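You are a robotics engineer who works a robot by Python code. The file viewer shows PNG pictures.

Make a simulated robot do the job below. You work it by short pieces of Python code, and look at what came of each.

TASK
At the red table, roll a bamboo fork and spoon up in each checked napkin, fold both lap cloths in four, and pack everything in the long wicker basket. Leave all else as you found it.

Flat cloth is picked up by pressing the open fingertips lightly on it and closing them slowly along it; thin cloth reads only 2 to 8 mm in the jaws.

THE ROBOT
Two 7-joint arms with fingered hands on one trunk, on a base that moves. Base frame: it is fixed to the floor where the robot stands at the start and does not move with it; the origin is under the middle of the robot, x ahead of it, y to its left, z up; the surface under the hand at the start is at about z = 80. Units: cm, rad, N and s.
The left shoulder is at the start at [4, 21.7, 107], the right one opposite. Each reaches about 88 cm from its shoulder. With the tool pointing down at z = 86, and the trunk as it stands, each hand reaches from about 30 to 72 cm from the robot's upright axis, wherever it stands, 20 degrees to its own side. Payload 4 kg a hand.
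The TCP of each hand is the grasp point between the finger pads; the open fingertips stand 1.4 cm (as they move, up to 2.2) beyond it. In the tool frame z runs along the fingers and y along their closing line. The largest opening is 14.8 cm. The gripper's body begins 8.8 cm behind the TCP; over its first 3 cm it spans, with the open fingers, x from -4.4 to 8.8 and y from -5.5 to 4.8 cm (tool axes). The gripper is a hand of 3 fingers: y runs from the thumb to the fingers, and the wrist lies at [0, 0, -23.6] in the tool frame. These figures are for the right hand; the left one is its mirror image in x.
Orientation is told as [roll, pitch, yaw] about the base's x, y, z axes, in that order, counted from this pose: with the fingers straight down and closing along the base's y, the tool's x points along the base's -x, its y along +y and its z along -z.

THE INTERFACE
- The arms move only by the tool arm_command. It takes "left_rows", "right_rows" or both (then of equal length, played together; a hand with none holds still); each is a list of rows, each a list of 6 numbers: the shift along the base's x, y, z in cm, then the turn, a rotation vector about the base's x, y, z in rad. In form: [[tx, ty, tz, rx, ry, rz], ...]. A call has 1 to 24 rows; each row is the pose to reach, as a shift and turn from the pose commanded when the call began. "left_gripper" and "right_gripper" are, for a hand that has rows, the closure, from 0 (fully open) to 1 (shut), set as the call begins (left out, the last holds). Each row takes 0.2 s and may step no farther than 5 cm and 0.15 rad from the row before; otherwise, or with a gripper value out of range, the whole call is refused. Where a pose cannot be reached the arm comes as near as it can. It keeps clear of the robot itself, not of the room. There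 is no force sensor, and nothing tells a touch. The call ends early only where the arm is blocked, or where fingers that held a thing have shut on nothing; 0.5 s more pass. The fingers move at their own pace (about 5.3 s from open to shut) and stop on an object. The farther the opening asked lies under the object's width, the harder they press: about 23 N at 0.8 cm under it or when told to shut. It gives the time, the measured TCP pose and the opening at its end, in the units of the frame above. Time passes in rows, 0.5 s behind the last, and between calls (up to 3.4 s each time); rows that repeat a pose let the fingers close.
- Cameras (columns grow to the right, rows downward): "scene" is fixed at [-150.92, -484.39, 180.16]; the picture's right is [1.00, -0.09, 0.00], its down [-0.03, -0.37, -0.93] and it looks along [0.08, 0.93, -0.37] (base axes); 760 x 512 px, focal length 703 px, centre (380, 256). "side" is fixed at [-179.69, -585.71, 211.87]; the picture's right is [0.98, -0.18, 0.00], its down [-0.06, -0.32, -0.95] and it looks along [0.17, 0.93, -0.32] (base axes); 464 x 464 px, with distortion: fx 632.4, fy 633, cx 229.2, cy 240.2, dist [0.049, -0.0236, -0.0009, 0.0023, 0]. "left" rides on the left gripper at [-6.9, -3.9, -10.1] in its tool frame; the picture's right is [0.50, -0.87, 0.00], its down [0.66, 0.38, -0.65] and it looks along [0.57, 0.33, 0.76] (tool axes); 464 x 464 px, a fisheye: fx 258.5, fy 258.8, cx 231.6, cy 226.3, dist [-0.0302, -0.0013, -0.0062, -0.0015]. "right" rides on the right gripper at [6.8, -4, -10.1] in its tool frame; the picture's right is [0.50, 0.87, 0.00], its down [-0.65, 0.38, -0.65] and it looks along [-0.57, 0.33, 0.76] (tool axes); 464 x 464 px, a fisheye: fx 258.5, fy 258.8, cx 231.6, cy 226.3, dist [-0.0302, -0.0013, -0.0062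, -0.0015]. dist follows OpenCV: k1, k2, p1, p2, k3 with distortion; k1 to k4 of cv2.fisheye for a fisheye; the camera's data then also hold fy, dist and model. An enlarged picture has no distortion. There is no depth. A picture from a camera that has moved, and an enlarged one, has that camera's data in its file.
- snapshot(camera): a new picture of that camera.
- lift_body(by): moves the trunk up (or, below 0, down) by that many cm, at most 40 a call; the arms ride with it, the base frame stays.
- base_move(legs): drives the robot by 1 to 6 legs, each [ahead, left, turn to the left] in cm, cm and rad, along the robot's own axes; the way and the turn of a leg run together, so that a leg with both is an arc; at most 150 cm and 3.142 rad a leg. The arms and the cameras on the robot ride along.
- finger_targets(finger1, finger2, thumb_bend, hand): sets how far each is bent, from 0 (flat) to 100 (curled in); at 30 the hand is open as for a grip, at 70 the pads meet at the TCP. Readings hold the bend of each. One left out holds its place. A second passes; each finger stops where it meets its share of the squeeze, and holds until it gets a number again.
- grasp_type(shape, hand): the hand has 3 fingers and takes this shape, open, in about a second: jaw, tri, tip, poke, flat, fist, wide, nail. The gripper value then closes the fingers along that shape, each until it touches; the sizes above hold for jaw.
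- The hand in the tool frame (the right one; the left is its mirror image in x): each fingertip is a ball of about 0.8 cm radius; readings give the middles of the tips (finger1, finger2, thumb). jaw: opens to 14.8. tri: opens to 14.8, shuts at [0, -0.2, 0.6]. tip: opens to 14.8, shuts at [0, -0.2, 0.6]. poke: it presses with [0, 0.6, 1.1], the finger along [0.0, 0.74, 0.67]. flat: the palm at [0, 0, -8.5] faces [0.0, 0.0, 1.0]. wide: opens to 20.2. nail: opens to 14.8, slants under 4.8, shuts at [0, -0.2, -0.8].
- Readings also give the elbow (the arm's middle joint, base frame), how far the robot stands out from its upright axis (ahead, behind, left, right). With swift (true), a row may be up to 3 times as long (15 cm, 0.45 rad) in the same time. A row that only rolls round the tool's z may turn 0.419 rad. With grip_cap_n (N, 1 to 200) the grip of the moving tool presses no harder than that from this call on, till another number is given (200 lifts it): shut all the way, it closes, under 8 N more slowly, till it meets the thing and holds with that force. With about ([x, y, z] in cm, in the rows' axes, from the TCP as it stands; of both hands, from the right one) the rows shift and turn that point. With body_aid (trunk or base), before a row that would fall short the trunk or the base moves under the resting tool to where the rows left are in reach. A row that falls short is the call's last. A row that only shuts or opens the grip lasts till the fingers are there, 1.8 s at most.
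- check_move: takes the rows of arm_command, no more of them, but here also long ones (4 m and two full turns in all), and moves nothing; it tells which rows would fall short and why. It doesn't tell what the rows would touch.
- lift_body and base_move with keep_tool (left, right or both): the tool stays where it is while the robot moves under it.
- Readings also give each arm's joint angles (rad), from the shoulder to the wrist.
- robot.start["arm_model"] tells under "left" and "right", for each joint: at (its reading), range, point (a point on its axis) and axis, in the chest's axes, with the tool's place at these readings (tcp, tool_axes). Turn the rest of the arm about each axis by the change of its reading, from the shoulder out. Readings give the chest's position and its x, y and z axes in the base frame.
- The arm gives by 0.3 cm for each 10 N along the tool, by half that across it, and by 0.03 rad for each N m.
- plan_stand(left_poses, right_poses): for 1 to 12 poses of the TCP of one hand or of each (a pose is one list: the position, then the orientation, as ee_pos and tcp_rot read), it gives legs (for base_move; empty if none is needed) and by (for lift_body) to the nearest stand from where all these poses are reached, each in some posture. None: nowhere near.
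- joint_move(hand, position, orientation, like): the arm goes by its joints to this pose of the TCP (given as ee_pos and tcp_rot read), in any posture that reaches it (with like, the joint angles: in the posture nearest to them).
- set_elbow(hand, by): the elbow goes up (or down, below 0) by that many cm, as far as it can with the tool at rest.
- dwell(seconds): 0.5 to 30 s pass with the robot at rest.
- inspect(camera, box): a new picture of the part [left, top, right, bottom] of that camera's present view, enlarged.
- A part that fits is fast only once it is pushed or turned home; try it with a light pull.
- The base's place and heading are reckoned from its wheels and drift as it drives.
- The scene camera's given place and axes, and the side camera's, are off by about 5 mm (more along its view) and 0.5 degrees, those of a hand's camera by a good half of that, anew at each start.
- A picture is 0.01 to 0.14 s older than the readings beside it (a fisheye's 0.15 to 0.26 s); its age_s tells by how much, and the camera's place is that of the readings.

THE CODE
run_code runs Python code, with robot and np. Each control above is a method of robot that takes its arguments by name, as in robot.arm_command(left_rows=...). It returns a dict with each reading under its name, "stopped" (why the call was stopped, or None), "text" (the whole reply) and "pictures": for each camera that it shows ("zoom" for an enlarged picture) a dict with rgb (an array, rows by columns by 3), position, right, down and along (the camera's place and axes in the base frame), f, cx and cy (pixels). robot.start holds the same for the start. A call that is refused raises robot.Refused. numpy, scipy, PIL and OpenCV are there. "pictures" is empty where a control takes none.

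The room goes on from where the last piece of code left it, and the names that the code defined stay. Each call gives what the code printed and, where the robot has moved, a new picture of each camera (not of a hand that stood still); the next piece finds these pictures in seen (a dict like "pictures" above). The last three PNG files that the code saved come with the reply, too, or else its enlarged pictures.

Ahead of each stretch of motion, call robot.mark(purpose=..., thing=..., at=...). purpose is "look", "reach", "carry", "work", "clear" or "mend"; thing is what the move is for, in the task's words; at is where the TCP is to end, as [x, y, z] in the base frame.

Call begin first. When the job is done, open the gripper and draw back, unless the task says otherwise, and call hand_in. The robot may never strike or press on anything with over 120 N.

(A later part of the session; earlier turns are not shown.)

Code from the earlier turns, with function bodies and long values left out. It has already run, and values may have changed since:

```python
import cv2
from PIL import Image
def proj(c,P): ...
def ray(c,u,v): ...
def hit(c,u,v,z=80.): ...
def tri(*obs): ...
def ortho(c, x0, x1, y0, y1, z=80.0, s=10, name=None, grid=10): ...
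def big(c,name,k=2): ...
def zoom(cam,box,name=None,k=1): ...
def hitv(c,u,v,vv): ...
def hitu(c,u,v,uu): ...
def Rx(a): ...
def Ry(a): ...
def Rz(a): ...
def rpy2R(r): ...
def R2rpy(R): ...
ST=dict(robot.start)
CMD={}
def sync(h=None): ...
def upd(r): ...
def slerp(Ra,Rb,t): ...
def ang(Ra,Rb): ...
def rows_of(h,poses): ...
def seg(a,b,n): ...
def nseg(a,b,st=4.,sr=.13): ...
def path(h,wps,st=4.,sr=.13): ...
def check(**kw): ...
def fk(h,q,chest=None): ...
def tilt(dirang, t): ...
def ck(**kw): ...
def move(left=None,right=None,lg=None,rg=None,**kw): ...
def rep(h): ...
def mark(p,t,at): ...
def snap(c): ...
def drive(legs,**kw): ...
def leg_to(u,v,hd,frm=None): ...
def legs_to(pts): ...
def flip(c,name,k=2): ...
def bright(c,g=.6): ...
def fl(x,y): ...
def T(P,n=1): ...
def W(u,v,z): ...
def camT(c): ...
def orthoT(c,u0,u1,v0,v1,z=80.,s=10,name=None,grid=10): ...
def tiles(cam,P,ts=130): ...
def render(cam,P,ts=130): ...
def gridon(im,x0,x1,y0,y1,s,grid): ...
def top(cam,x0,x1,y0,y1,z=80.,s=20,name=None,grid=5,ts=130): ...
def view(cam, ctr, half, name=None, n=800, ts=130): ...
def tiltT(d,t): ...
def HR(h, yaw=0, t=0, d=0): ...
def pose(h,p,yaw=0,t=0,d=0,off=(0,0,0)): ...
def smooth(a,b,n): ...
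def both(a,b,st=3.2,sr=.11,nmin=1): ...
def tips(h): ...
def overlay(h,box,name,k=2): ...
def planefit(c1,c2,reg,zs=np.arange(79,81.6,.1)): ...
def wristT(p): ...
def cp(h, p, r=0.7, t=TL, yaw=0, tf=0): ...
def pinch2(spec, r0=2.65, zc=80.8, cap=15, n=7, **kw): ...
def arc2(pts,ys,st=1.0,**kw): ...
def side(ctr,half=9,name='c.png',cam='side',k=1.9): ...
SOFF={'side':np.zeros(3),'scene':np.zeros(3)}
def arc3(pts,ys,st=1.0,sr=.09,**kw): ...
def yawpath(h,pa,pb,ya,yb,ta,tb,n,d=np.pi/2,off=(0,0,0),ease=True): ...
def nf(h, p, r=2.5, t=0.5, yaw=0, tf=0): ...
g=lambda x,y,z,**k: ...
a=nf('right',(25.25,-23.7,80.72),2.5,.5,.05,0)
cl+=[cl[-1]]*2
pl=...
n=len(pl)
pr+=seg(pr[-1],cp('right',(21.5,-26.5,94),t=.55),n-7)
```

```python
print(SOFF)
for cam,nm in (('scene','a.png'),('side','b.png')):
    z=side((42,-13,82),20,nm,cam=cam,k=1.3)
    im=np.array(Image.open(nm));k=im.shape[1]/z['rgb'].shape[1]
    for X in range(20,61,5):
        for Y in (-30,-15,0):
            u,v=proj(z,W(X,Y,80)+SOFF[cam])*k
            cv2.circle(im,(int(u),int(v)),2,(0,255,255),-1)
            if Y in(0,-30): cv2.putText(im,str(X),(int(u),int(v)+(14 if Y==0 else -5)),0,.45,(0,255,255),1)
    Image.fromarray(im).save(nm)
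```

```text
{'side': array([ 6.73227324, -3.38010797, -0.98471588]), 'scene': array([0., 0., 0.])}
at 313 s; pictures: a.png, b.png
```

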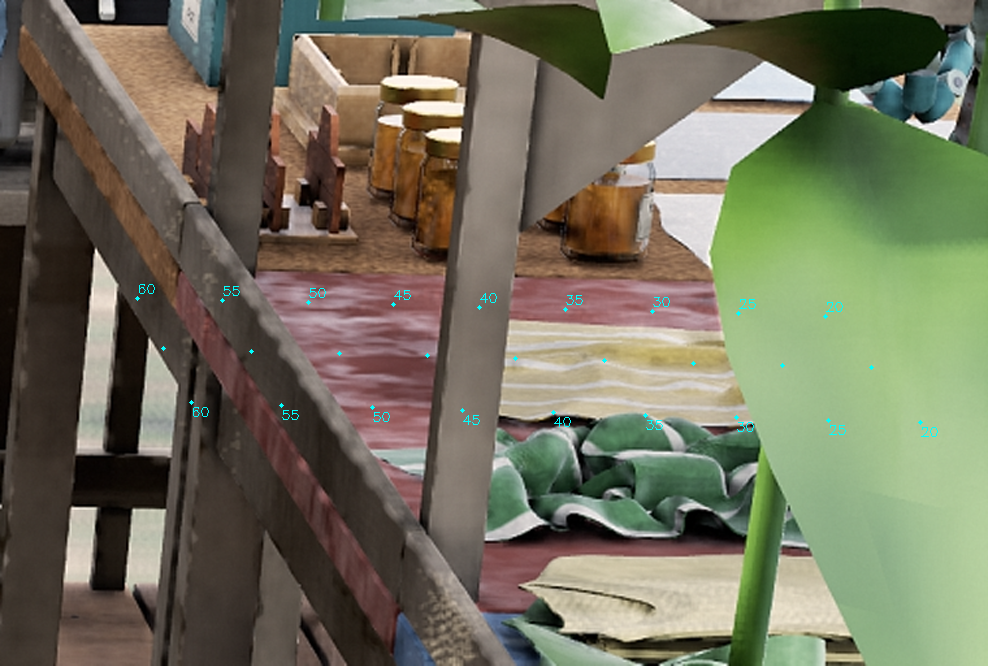

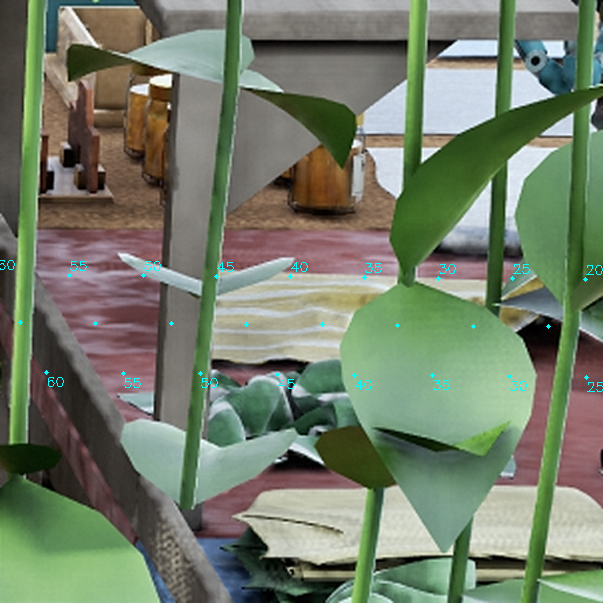

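```python
mark('mend','yellow lap cloth',W(12.8,-25,81))
R2=2.8
g=lambda x,y,z,**k: nf('right',(x,y,z),R2,k.get('t',.42),k.get('yaw',-.3),k.get('tf',.35))
pr=smooth(CMD['right'],g(16.3,-18.2,83.2),8)
move(right=pr,rg=.73)
print(np.round(tips('right'),2))
top('right',10,26,-28,-8,80.3,45,'a.png',grid=2)
```

```text
right tcp [ 18.4 -17.7  85.1] err [ 0.01 -0.05  0.01] 0.002 w 4.1 elbow [ -2.6 -50.2 101.3] q [1.333, 0.815, -1.314, 2.143, -2.456, 1.546, -0.503]
[[ 20.62 -19.54  84.92]
 [ 16.3  -18.13  83.2 ]
 [ 19.02 -14.98  85.68]]
at 315 s; pictures: scene, right, side, a.png
```

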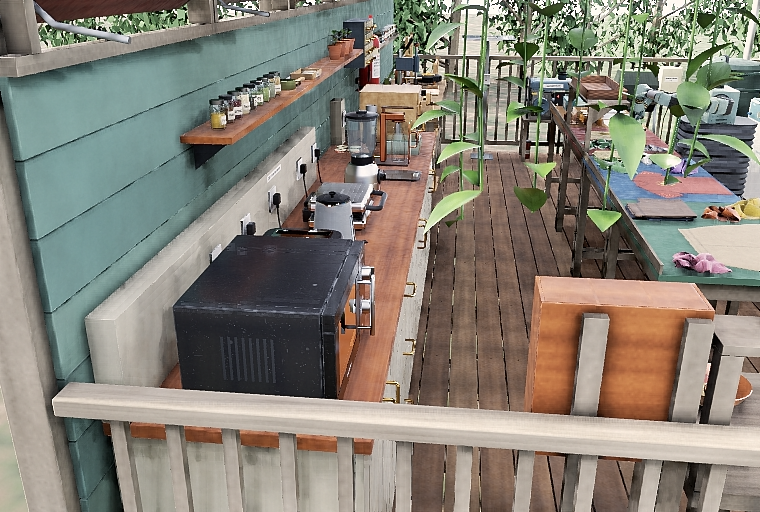

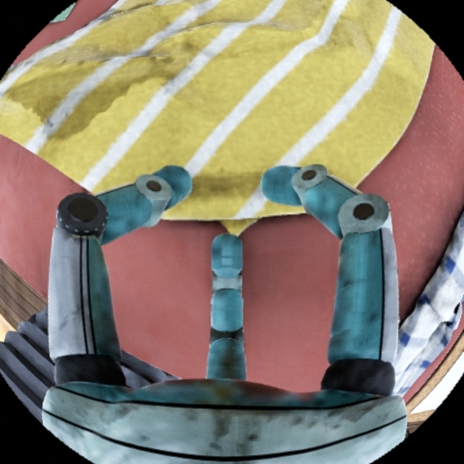

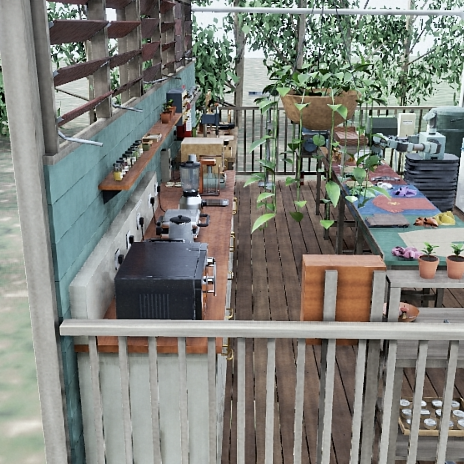

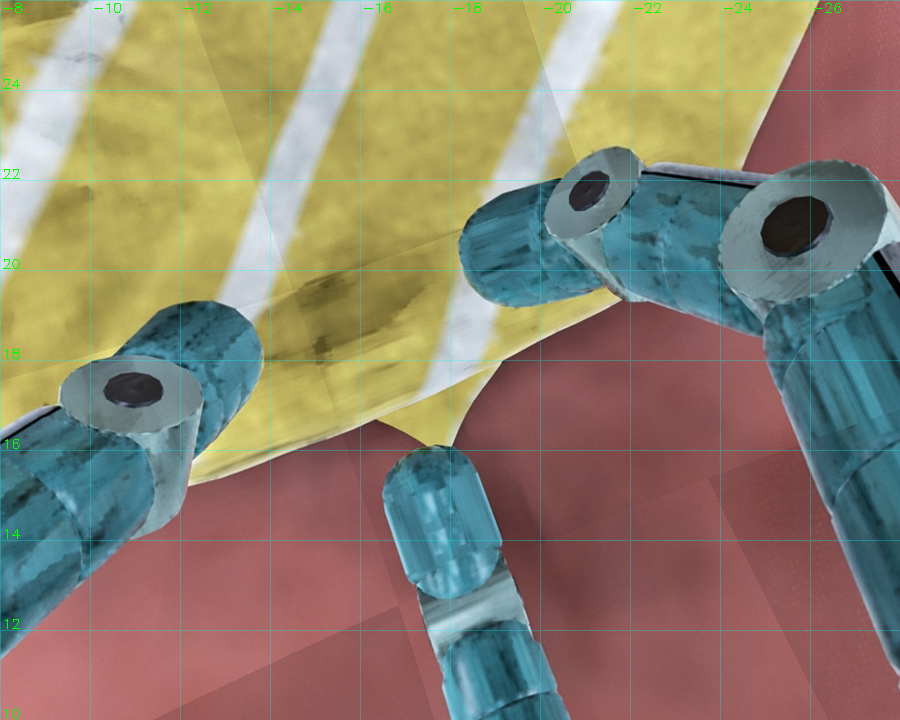

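```python
print(np.round(tips('right'),2),ST['clock'])
pr=path('right',[(*g(16.6,-17.8,81.4),1.0),(*g(17.05,-17.7,80.7),.45)])
pr+=[pr[-1]]
n0=len(pr)
pr+=seg(pr[-1],g(14.6,-20.2,80.7),5)
pr+=seg(pr[-1],g(13.0,-24.7,80.7),7)
pl=[CMD['left']]*n0
pl+=seg(pl[-1],cp('left',(18.3,0,89),t=.55),5)
pl+=seg(pl[-1],cp('left',(16.2,.7,82),t=.55),7)
print([round(float(np.linalg.norm(a[0]-(b[0]+b[1]@np.array([-R2*.866,R2/2,.6])))),1) for a,b in zip(pl,pr)])
print(ck(left=pl,right=pr))
move(left=pl,right=pr)
print(np.round(tips('right'),2),np.round(tips('left'),2))
top('right',6,28,-32,-8,80.3,40,'a.png',grid=2)
VB=view('left',(15,-20,81),10,'b.png')
```

```text
[[ 20.62 -19.54  84.92]
 [ 16.3  -18.13  83.2 ]
 [ 19.02 -14.98  85.68]] 314.8
[22.0, 22.4, 22.5, 22.6, 22.6, 22.5, 22.4, 22.3, 22.3, 22.4, 22.7, 23.1, 23.5, 24.0, 24.5, 25.1, 25.7]
['every row is in reach']
left tcp [16.2  0.8 82.6] err [-0.01 -0.12 -0.04] 0.003 w 0.0 elbow [  3.2  38.  104.2] q [1.482, 0.67, -1.578, 1.848, -1.761, 1.197, -0.763]
right tcp [ 15.1 -24.2  82.7] err [ 0.04 -0.05  0.15] 0.002 w 4.13 elbow [ -9.  -55.3 100.7] q [1.234, 1.033, -1.288, 2.239, -2.403, 1.426, -0.564]
[[ 17.29 -26.04  82.55]
 [ 12.98 -24.62  80.84]
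 [ 15.69 -21.49  83.32]] [[16.97  0.55 81.78]
 [15.38  0.71 81.8 ]
 [16.23  0.09 82.12]]
at 320 s; pictures: scene, right, left, side, a.png, b.png
```

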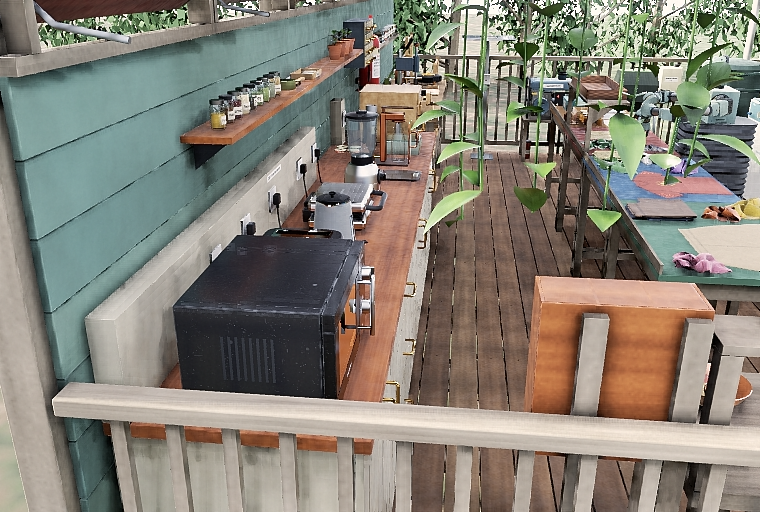

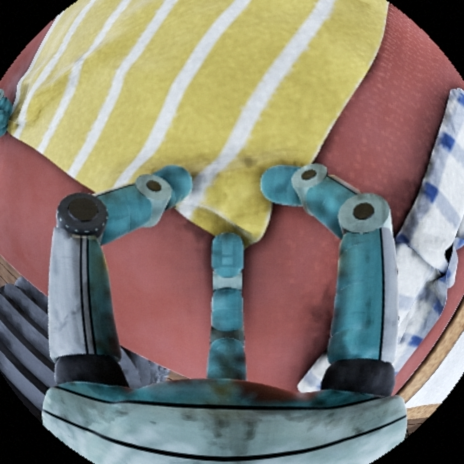

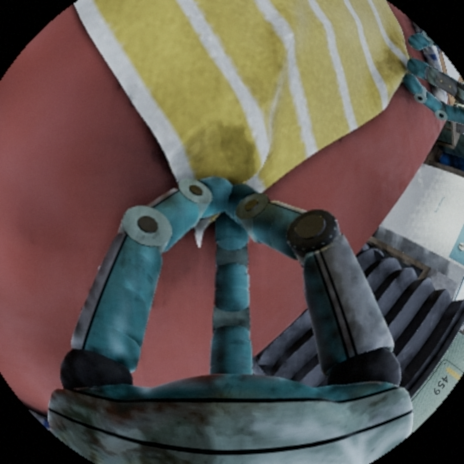

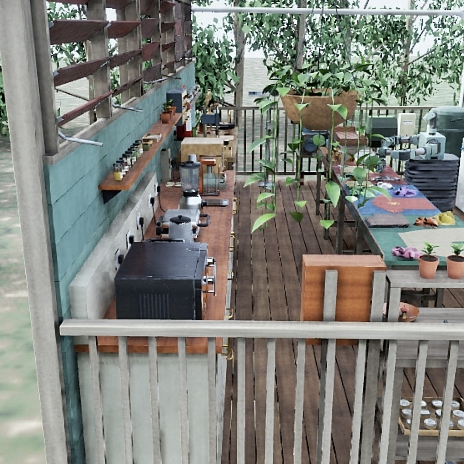

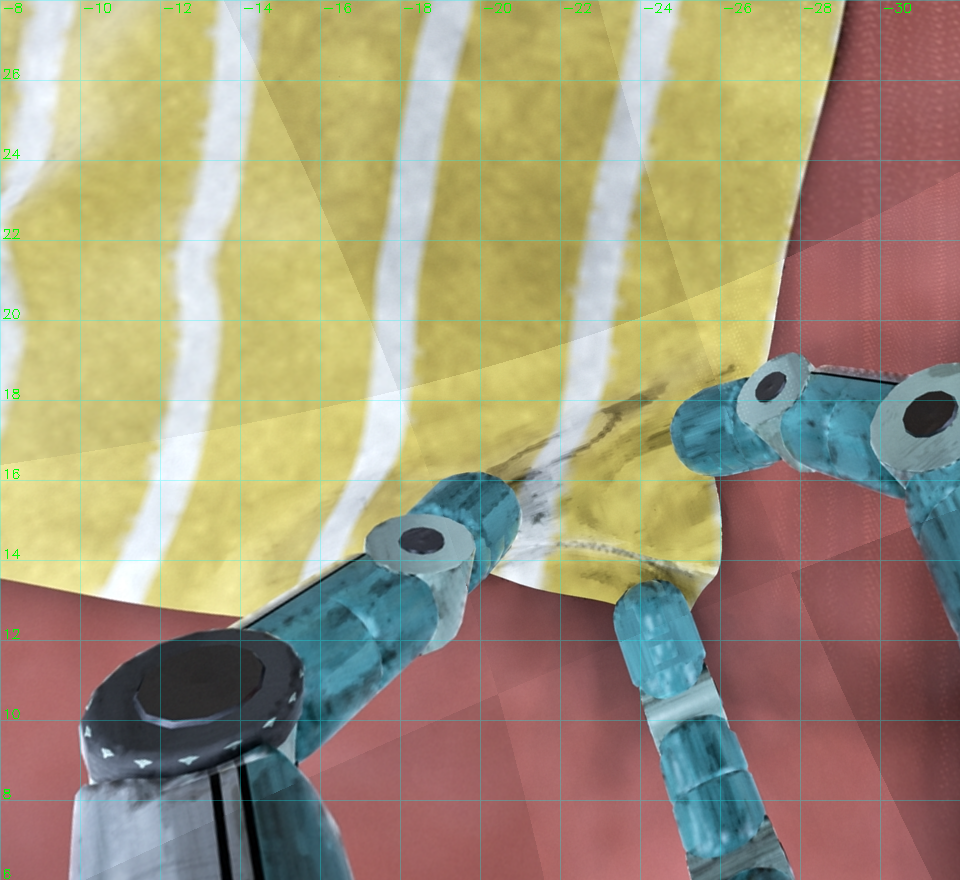

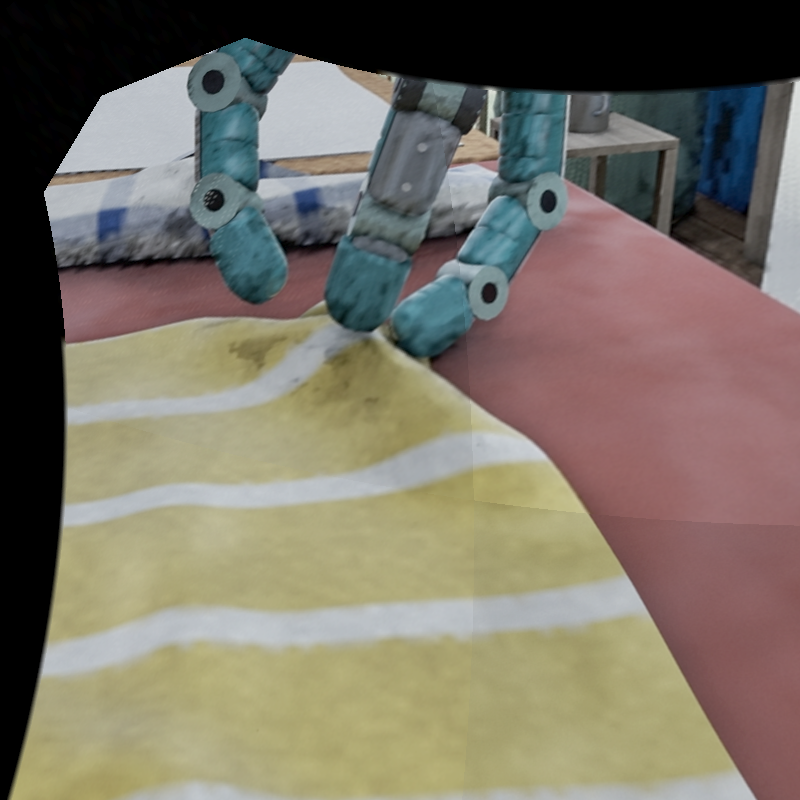

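```python
print(ST['right_bend'],ST['left_bend'])
a=nf('right',(13.1,-24.5,80.72),R2,.5,.3,0)
pr=seg(CMD['right'],a,6)
move(right=pr)
print(np.round(tips('right'),2))
top('right',6,28,-32,-8,80.3,40,'a.png',grid=2)
VB=view('left',(15,-22,81),7,'b.png')
```

```text
[59.0, 59.0, 59.0] [69.0, 69.0, 70.0]
right tcp [ 15.1 -22.9  82.2] err [0.01 0.01 0.27] 0.002 w 4.16 elbow [ -3.5 -51.2 102.1] q [1.365, 0.857, -1.384, 1.681, -1.754, 1.656, -1.616]
[[ 17.75 -23.11  81.03]
 [ 12.93 -24.61  81.01]
 [ 14.32 -20.27  83.04]]
at 321 s; pictures: scene, right, side, a.png, b.png
```

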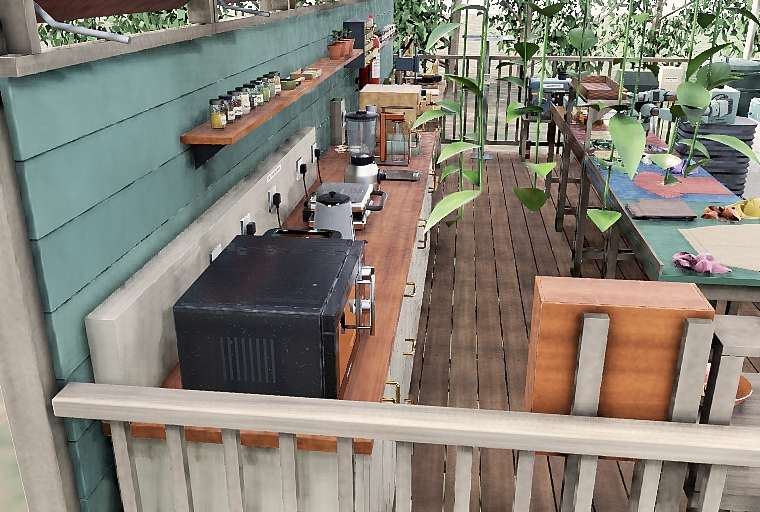

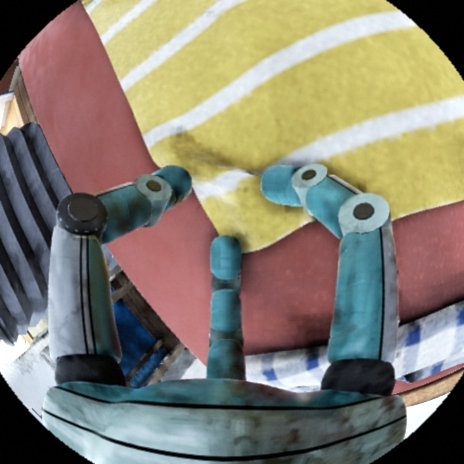

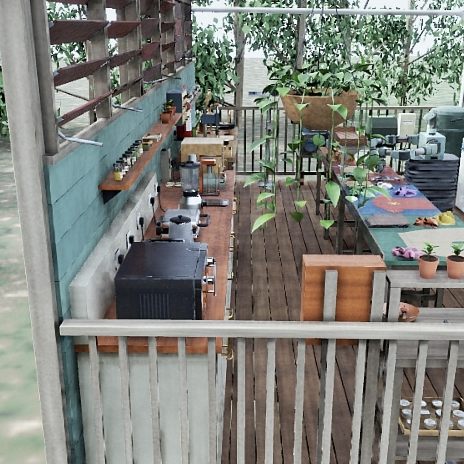

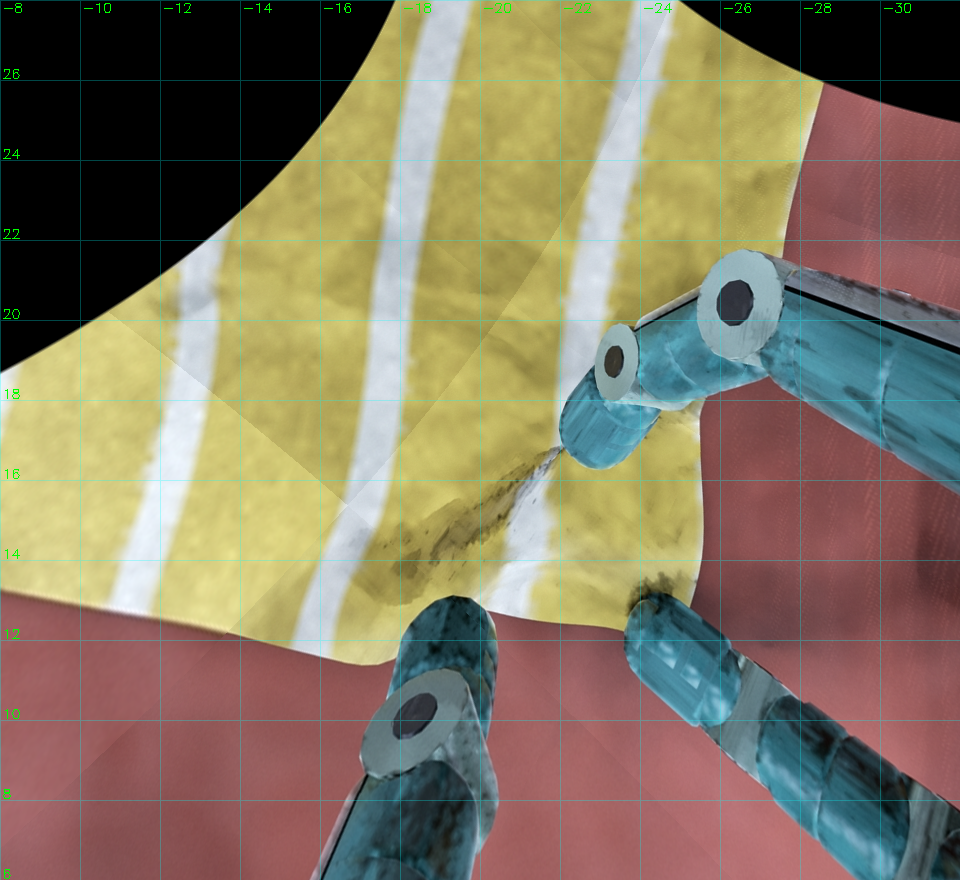

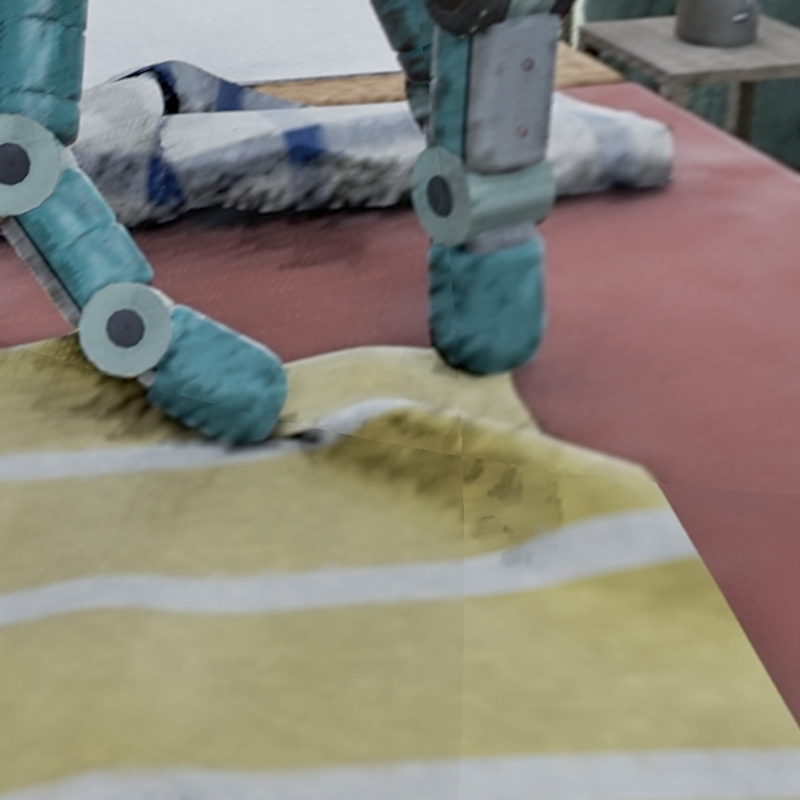

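```python
r=upd(robot.finger_targets(finger1=76,finger2=76,thumb_bend=56,hand='right'))
print(ST['right_bend'],np.round(tips('right'),2))
VB=view('right',(15,-23.5,81),5,'a.png')
VB=view('left',(15,-22,81),7,'b.png')
```

```text
[73.0, 62.0, 56.0] [[ 15.39 -22.86  81.93]
 [ 13.22 -23.98  80.96]
 [ 14.09 -19.67  83.18]]
at 323 s; pictures: scene, right, side, a.png, b.png
```

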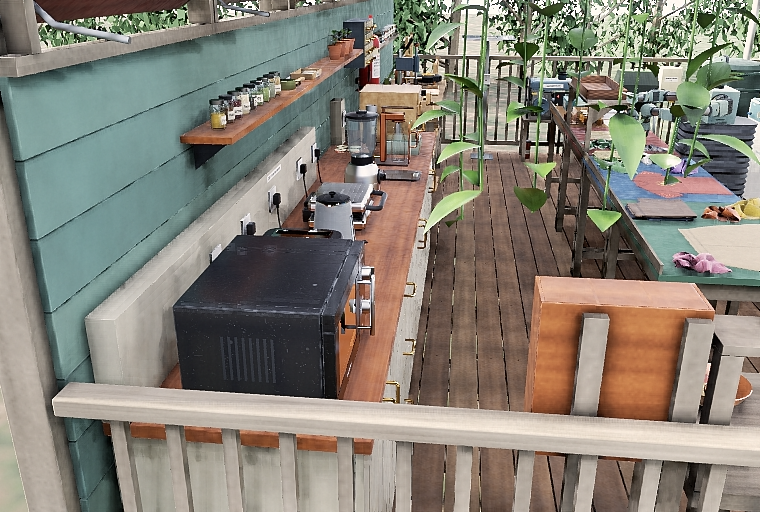

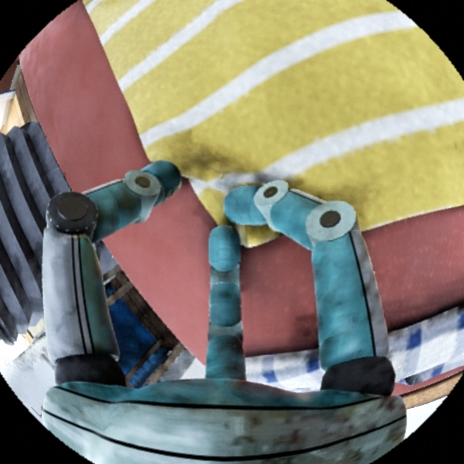

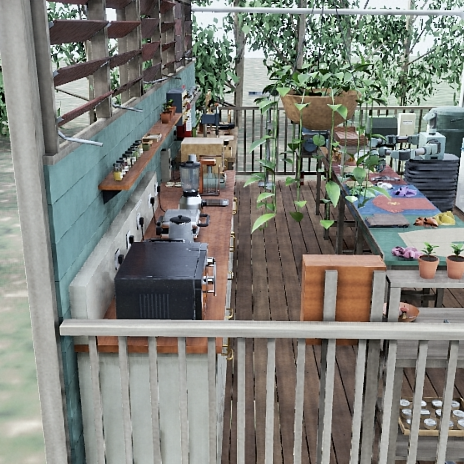

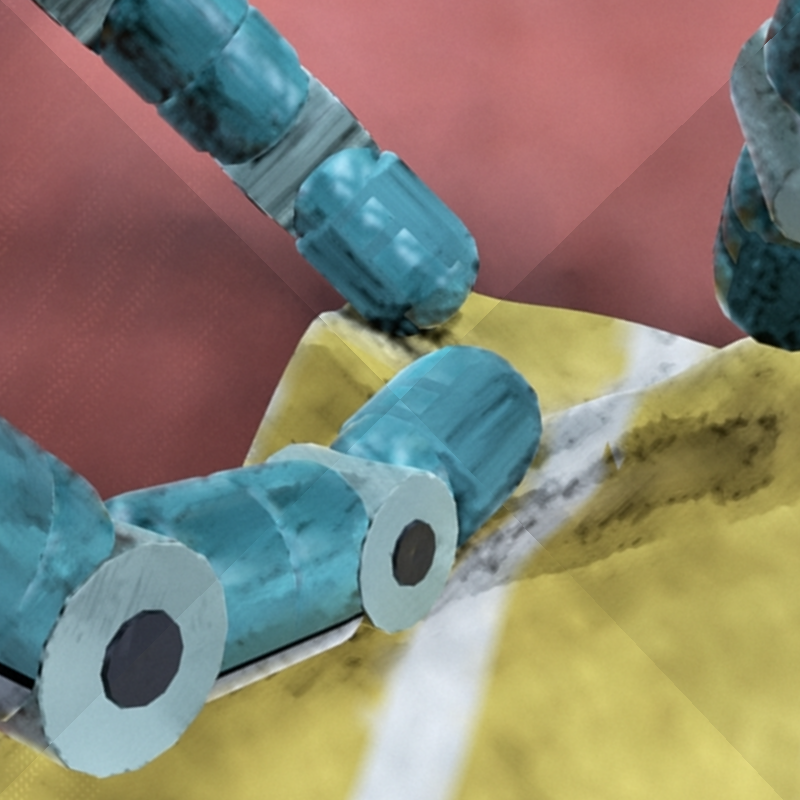

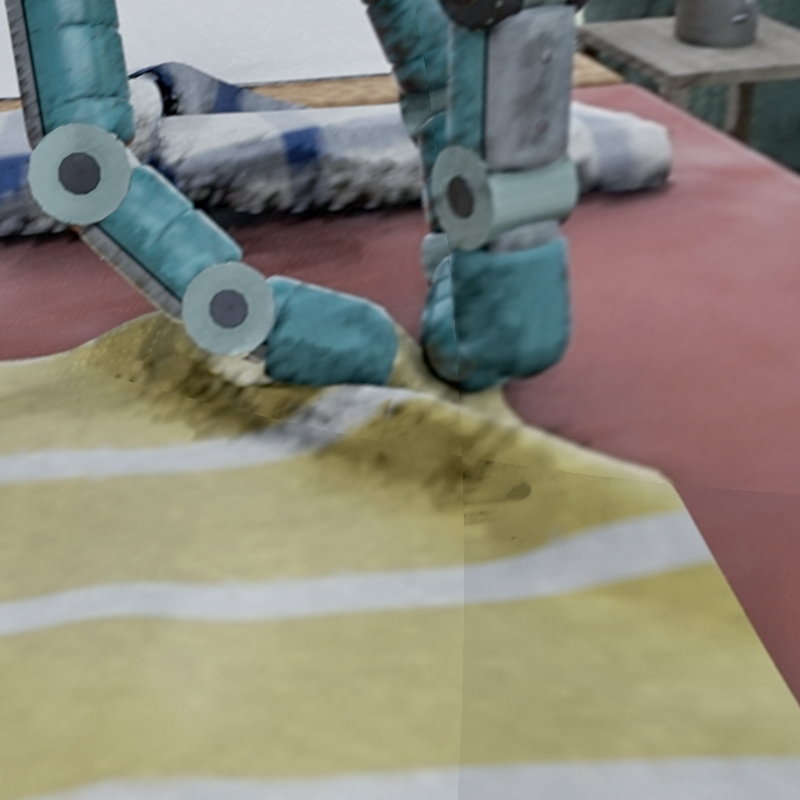

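```python
a=nf('right',(13.1,-24.3,80.68),R2,.6,.25,0)
move(right=seg(CMD['right'],a,4)+[a],rg=.73)
print(np.round(tips('right'),2))
top('right',8,24,-30,-14,80.3,50,'a.png',grid=2)
VB=view('left',(15,-22,81),7,'b.png')
```

```text
right tcp [ 15.2 -22.9  82.2] err [ 0.05 -0.    0.24] 0.006 w 4.21 elbow [ -4.4 -51.9 101. ] q [1.307, 0.883, -1.333, 1.651, -1.672, 1.613, -1.635]
[[ 17.76 -23.02  80.96]
 [ 13.11 -24.43  80.95]
 [ 14.57 -20.32  83.28]]
at 324 s; pictures: scene, right, side, a.png, b.png
```

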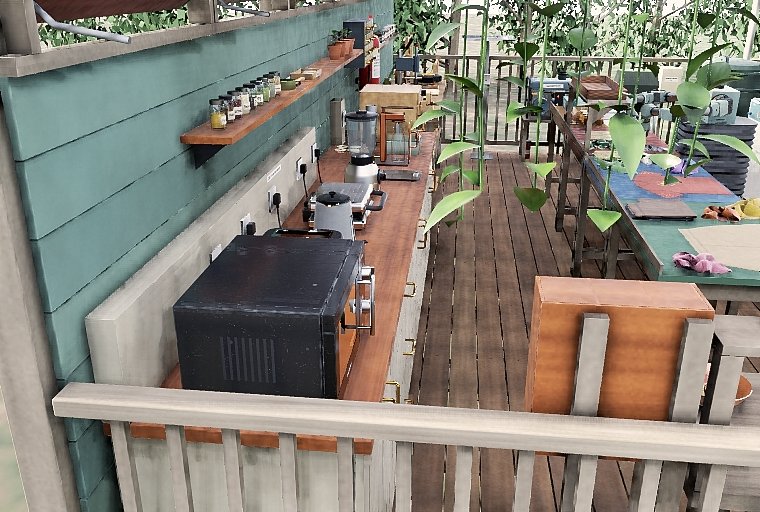

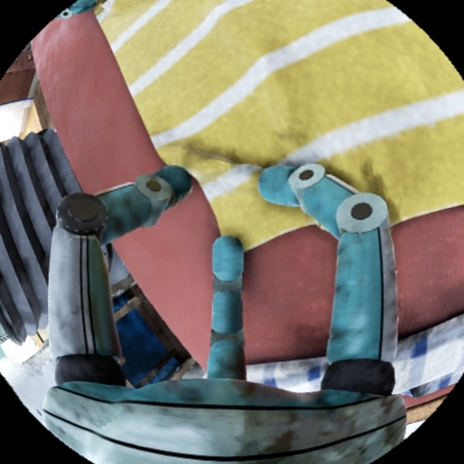

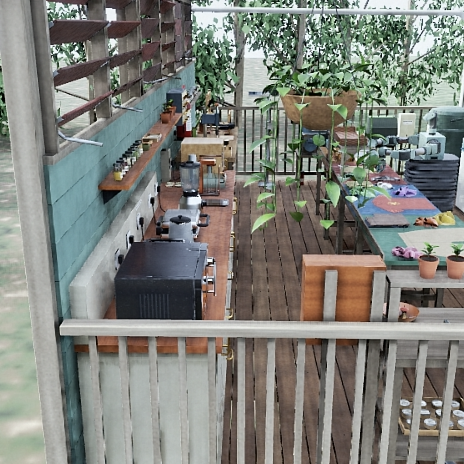

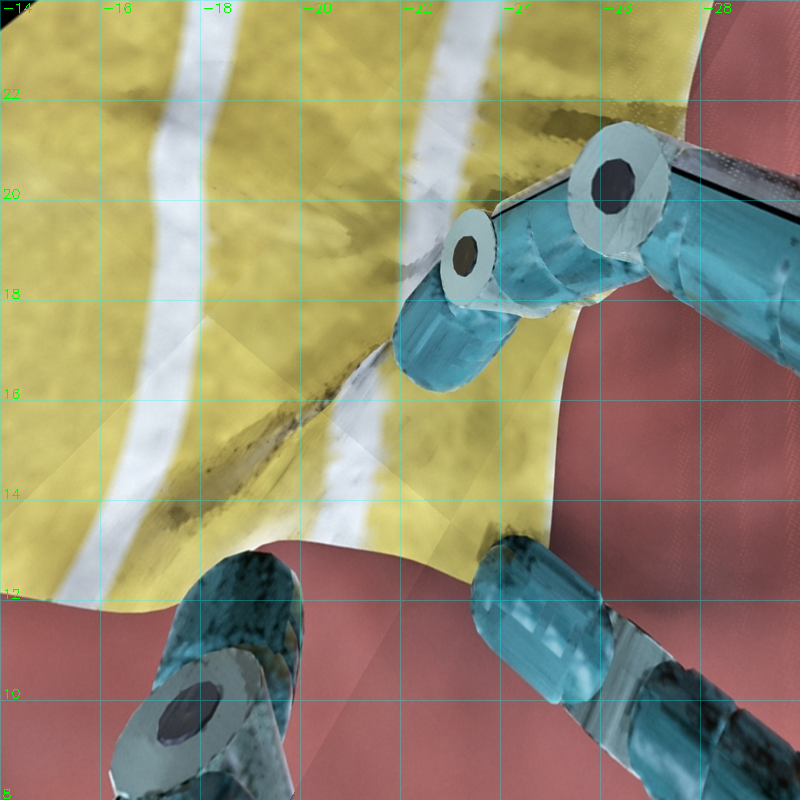

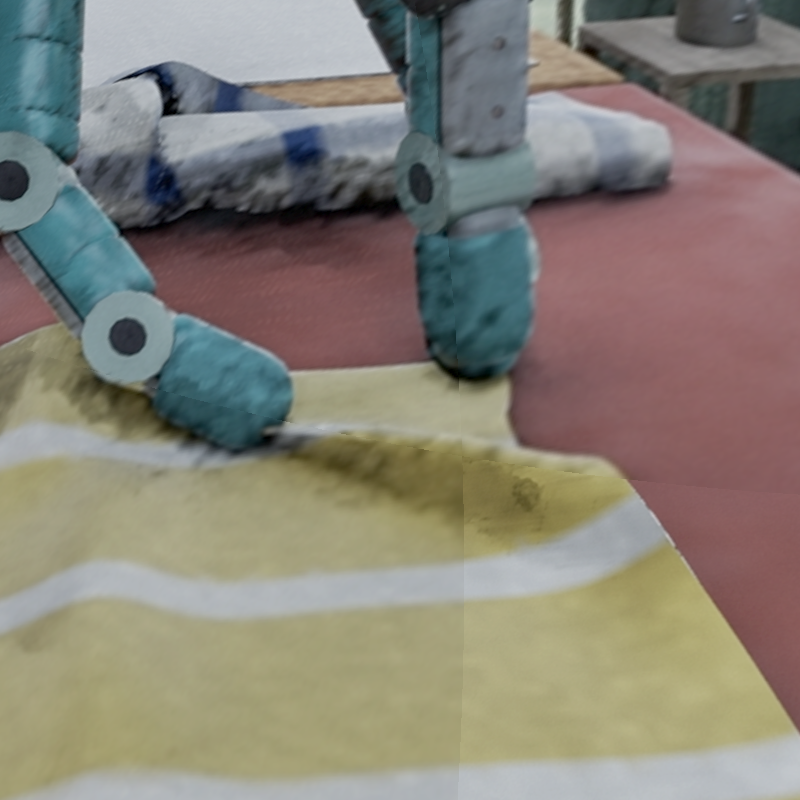

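```python
k=dict(t=.6,yaw=.12)
c0=np.array([15.75,-23.0])
up=nf('right',(13.15,-24.1,81.5),R2,.6,.22,0)
up2=cp('right',(*c0,81.5),R2,**k)
dn=cp('right',(*c0,80.72),R2,**k)
move(right=[up,up2]+seg(up2,dn,2))
print(np.round(tips('right'),2))
cl=[cp('right',(*c0,80.72),R2+(.7-R2)*s,**k) for s in np.arange(1,8)/7];cl+=[cl[-1]]*3
move(right=cl,rg=1,grip_cap_n=15)
print(np.round(tips('right'),2),ST['right_bend'])
VB=view('right',(15.7,-23,81),5,'a.png')
VB=view('left',(15,-22,81),7,'b.png')
```

```text
right tcp [ 15.7 -22.2  82.2] err [-0.01  0.02  0.2 ] 0.002 w 4.08 elbow [ -5.1 -52.4 100.5] q [1.276, 0.902, -1.299, 1.714, -1.696, 1.525, -1.436]
[[ 18.19 -22.65  80.95]
 [ 13.38 -23.24  80.98]
 [ 15.39 -19.55  83.29]]
right tcp [ 15.8 -23.   81.6] err [-0.03 -0.06  0.23] 0.006 w 0.0 elbow [ -5.4 -52.6 100.3] q [1.267, 0.911, -1.302, 1.695, -1.689, 1.525, -1.47]
[[ 16.34 -22.57  80.96]
 [ 14.89 -23.01  81.03]
 [ 15.66 -22.17  81.33]] [70.0, 70.0, 70.0]
at 328 s; pictures: scene, right, side, a.png, b.png
```

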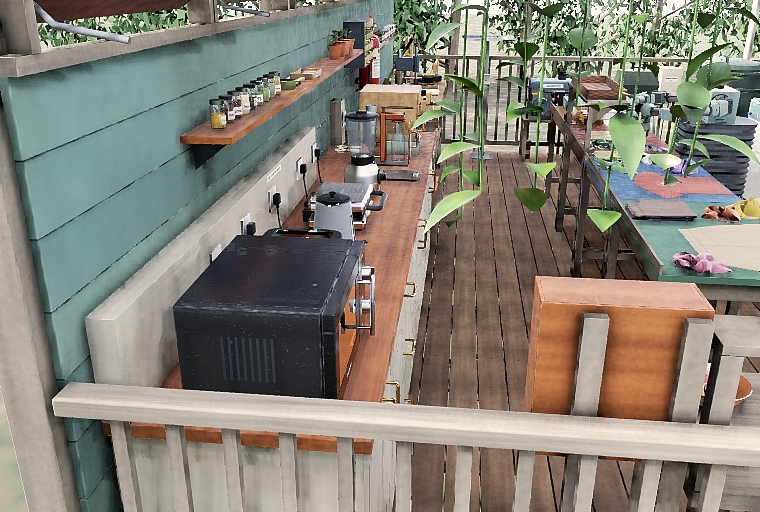

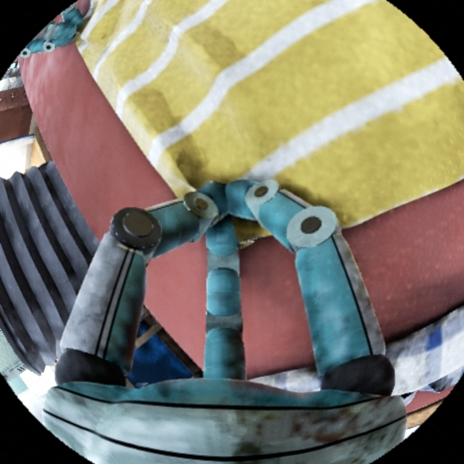

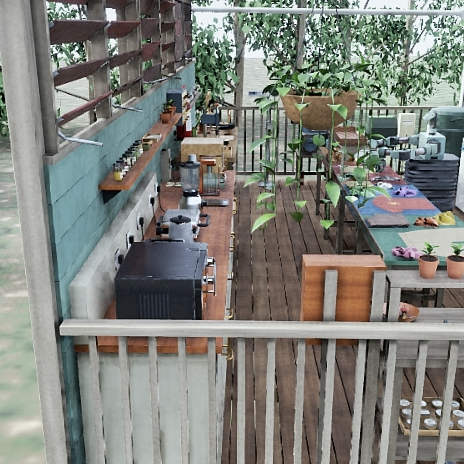

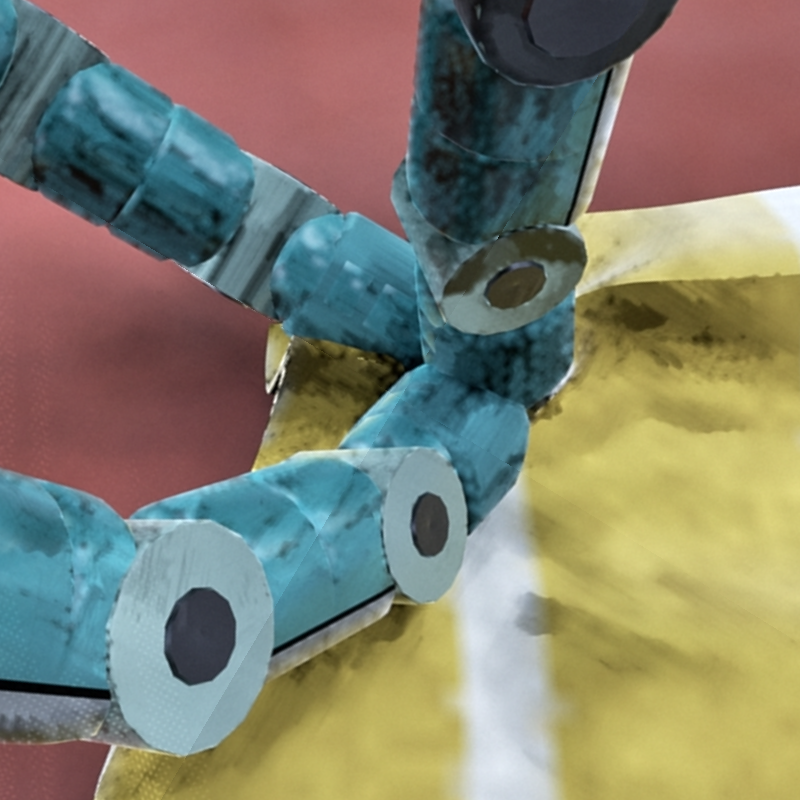

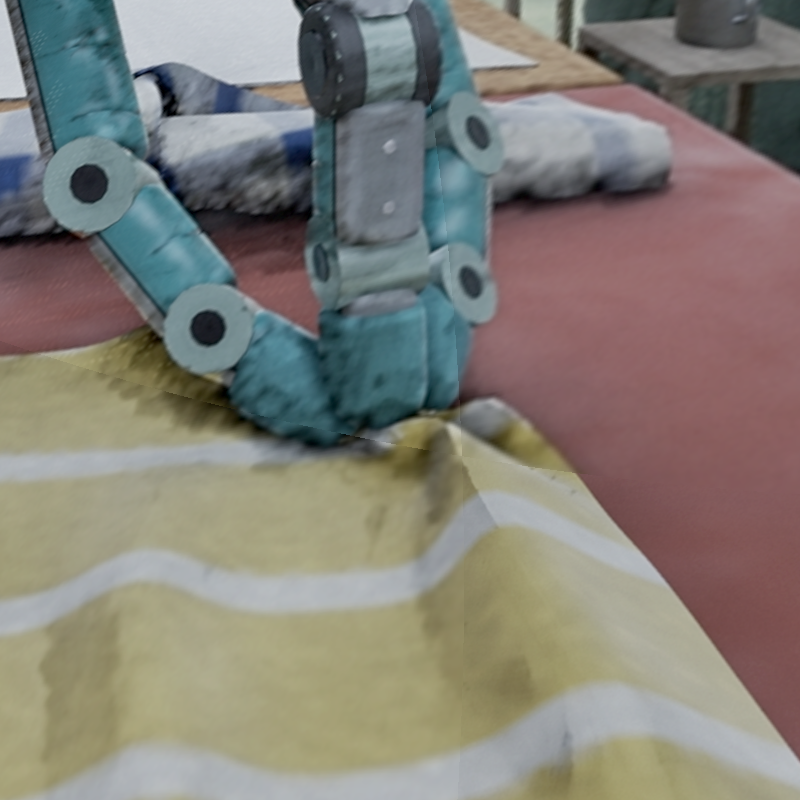

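```python
move(right=seg(CMD['right'],cp('right',(15.4,-22.9,82.8),.7,**k),3))
print(np.round(tips('right'),2),ST['right_bend'])
VB=view('right',(15.7,-23,81.5),5,'a.png')
VB=view('left',(15,-22,81),7,'b.png')
```

```text
right tcp [ 15.4 -22.9  83.5] err [-0.01 -0.08  0.01] 0.004 w 0.0 elbow [ -5.5 -52.8 101.2] q [1.299, 0.92, -1.293, 1.723, -1.686, 1.555, -1.447]
[[ 16.   -22.77  82.65]
 [ 14.62 -22.83  82.81]
 [ 15.34 -22.25  83.27]] [70.0, 70.0, 70.0]
at 329 s; pictures: scene, right, side, a.png, b.png
```

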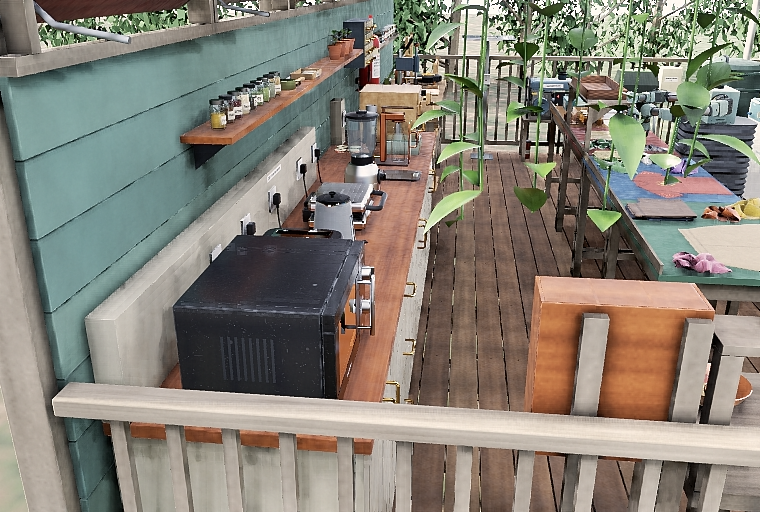

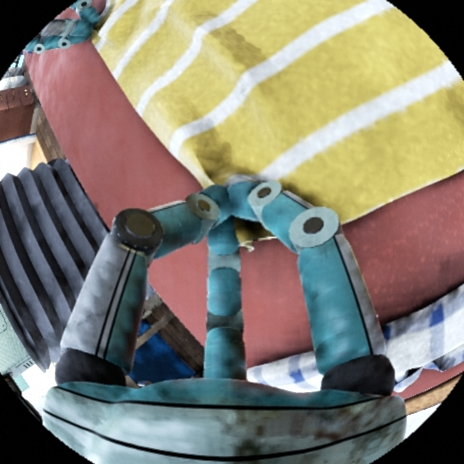

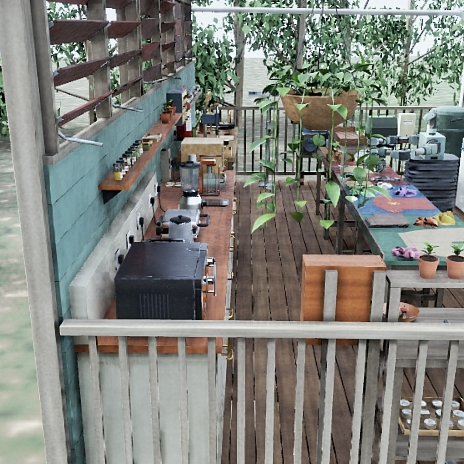

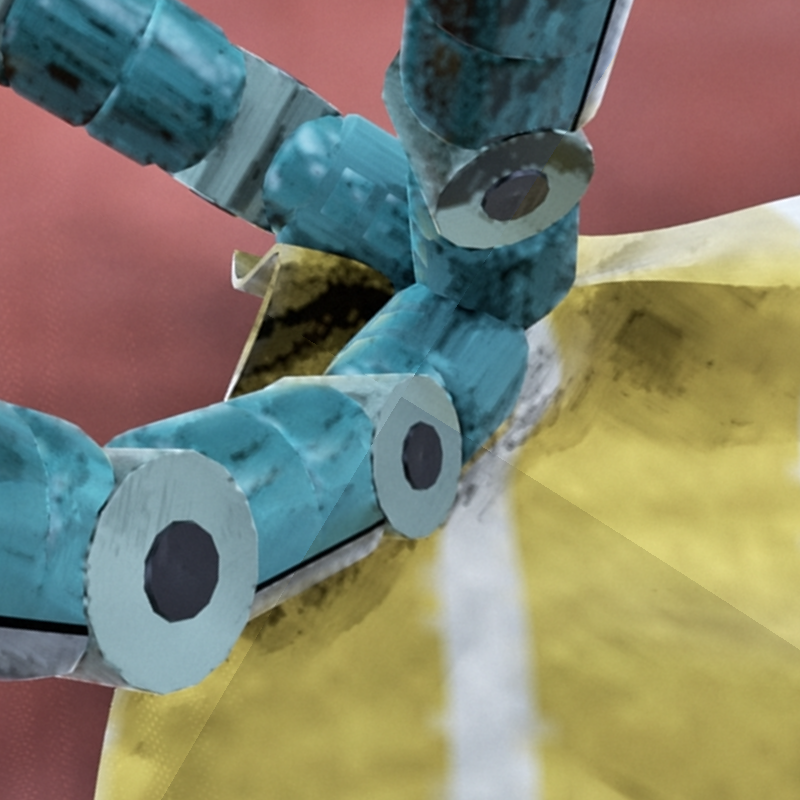

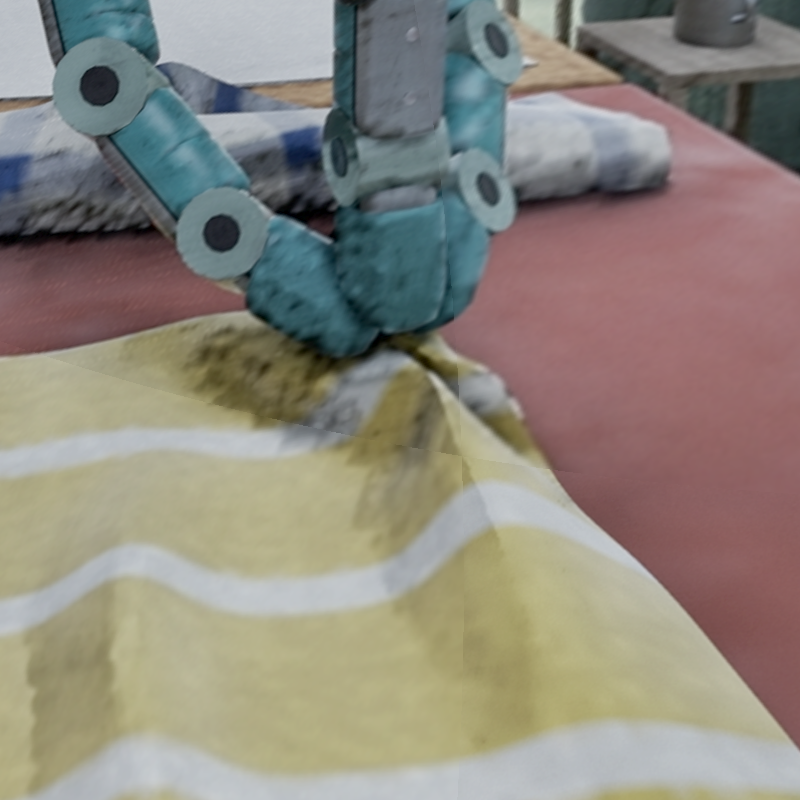

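```python
r=upd(robot.finger_targets(finger1=60,finger2=60,thumb_bend=45,hand='right'))
print(ST['right_bend'],np.round(tips('right'),2))
top('right',8,24,-30,-14,81.5,50,'a.png',grid=2)
VL=view('left',(15,-22,81),7,'b.png')
VR=view('right',(15,-23,81.5),6,'c.png')
```

```text
[62.0, 61.0, 59.0] [[ 17.44 -23.18  82.5 ]
 [ 13.29 -23.95  82.28]
 [ 15.01 -19.91  84.68]]
at 331 s; pictures: scene, right, side, a.png, b.png, c.png
```

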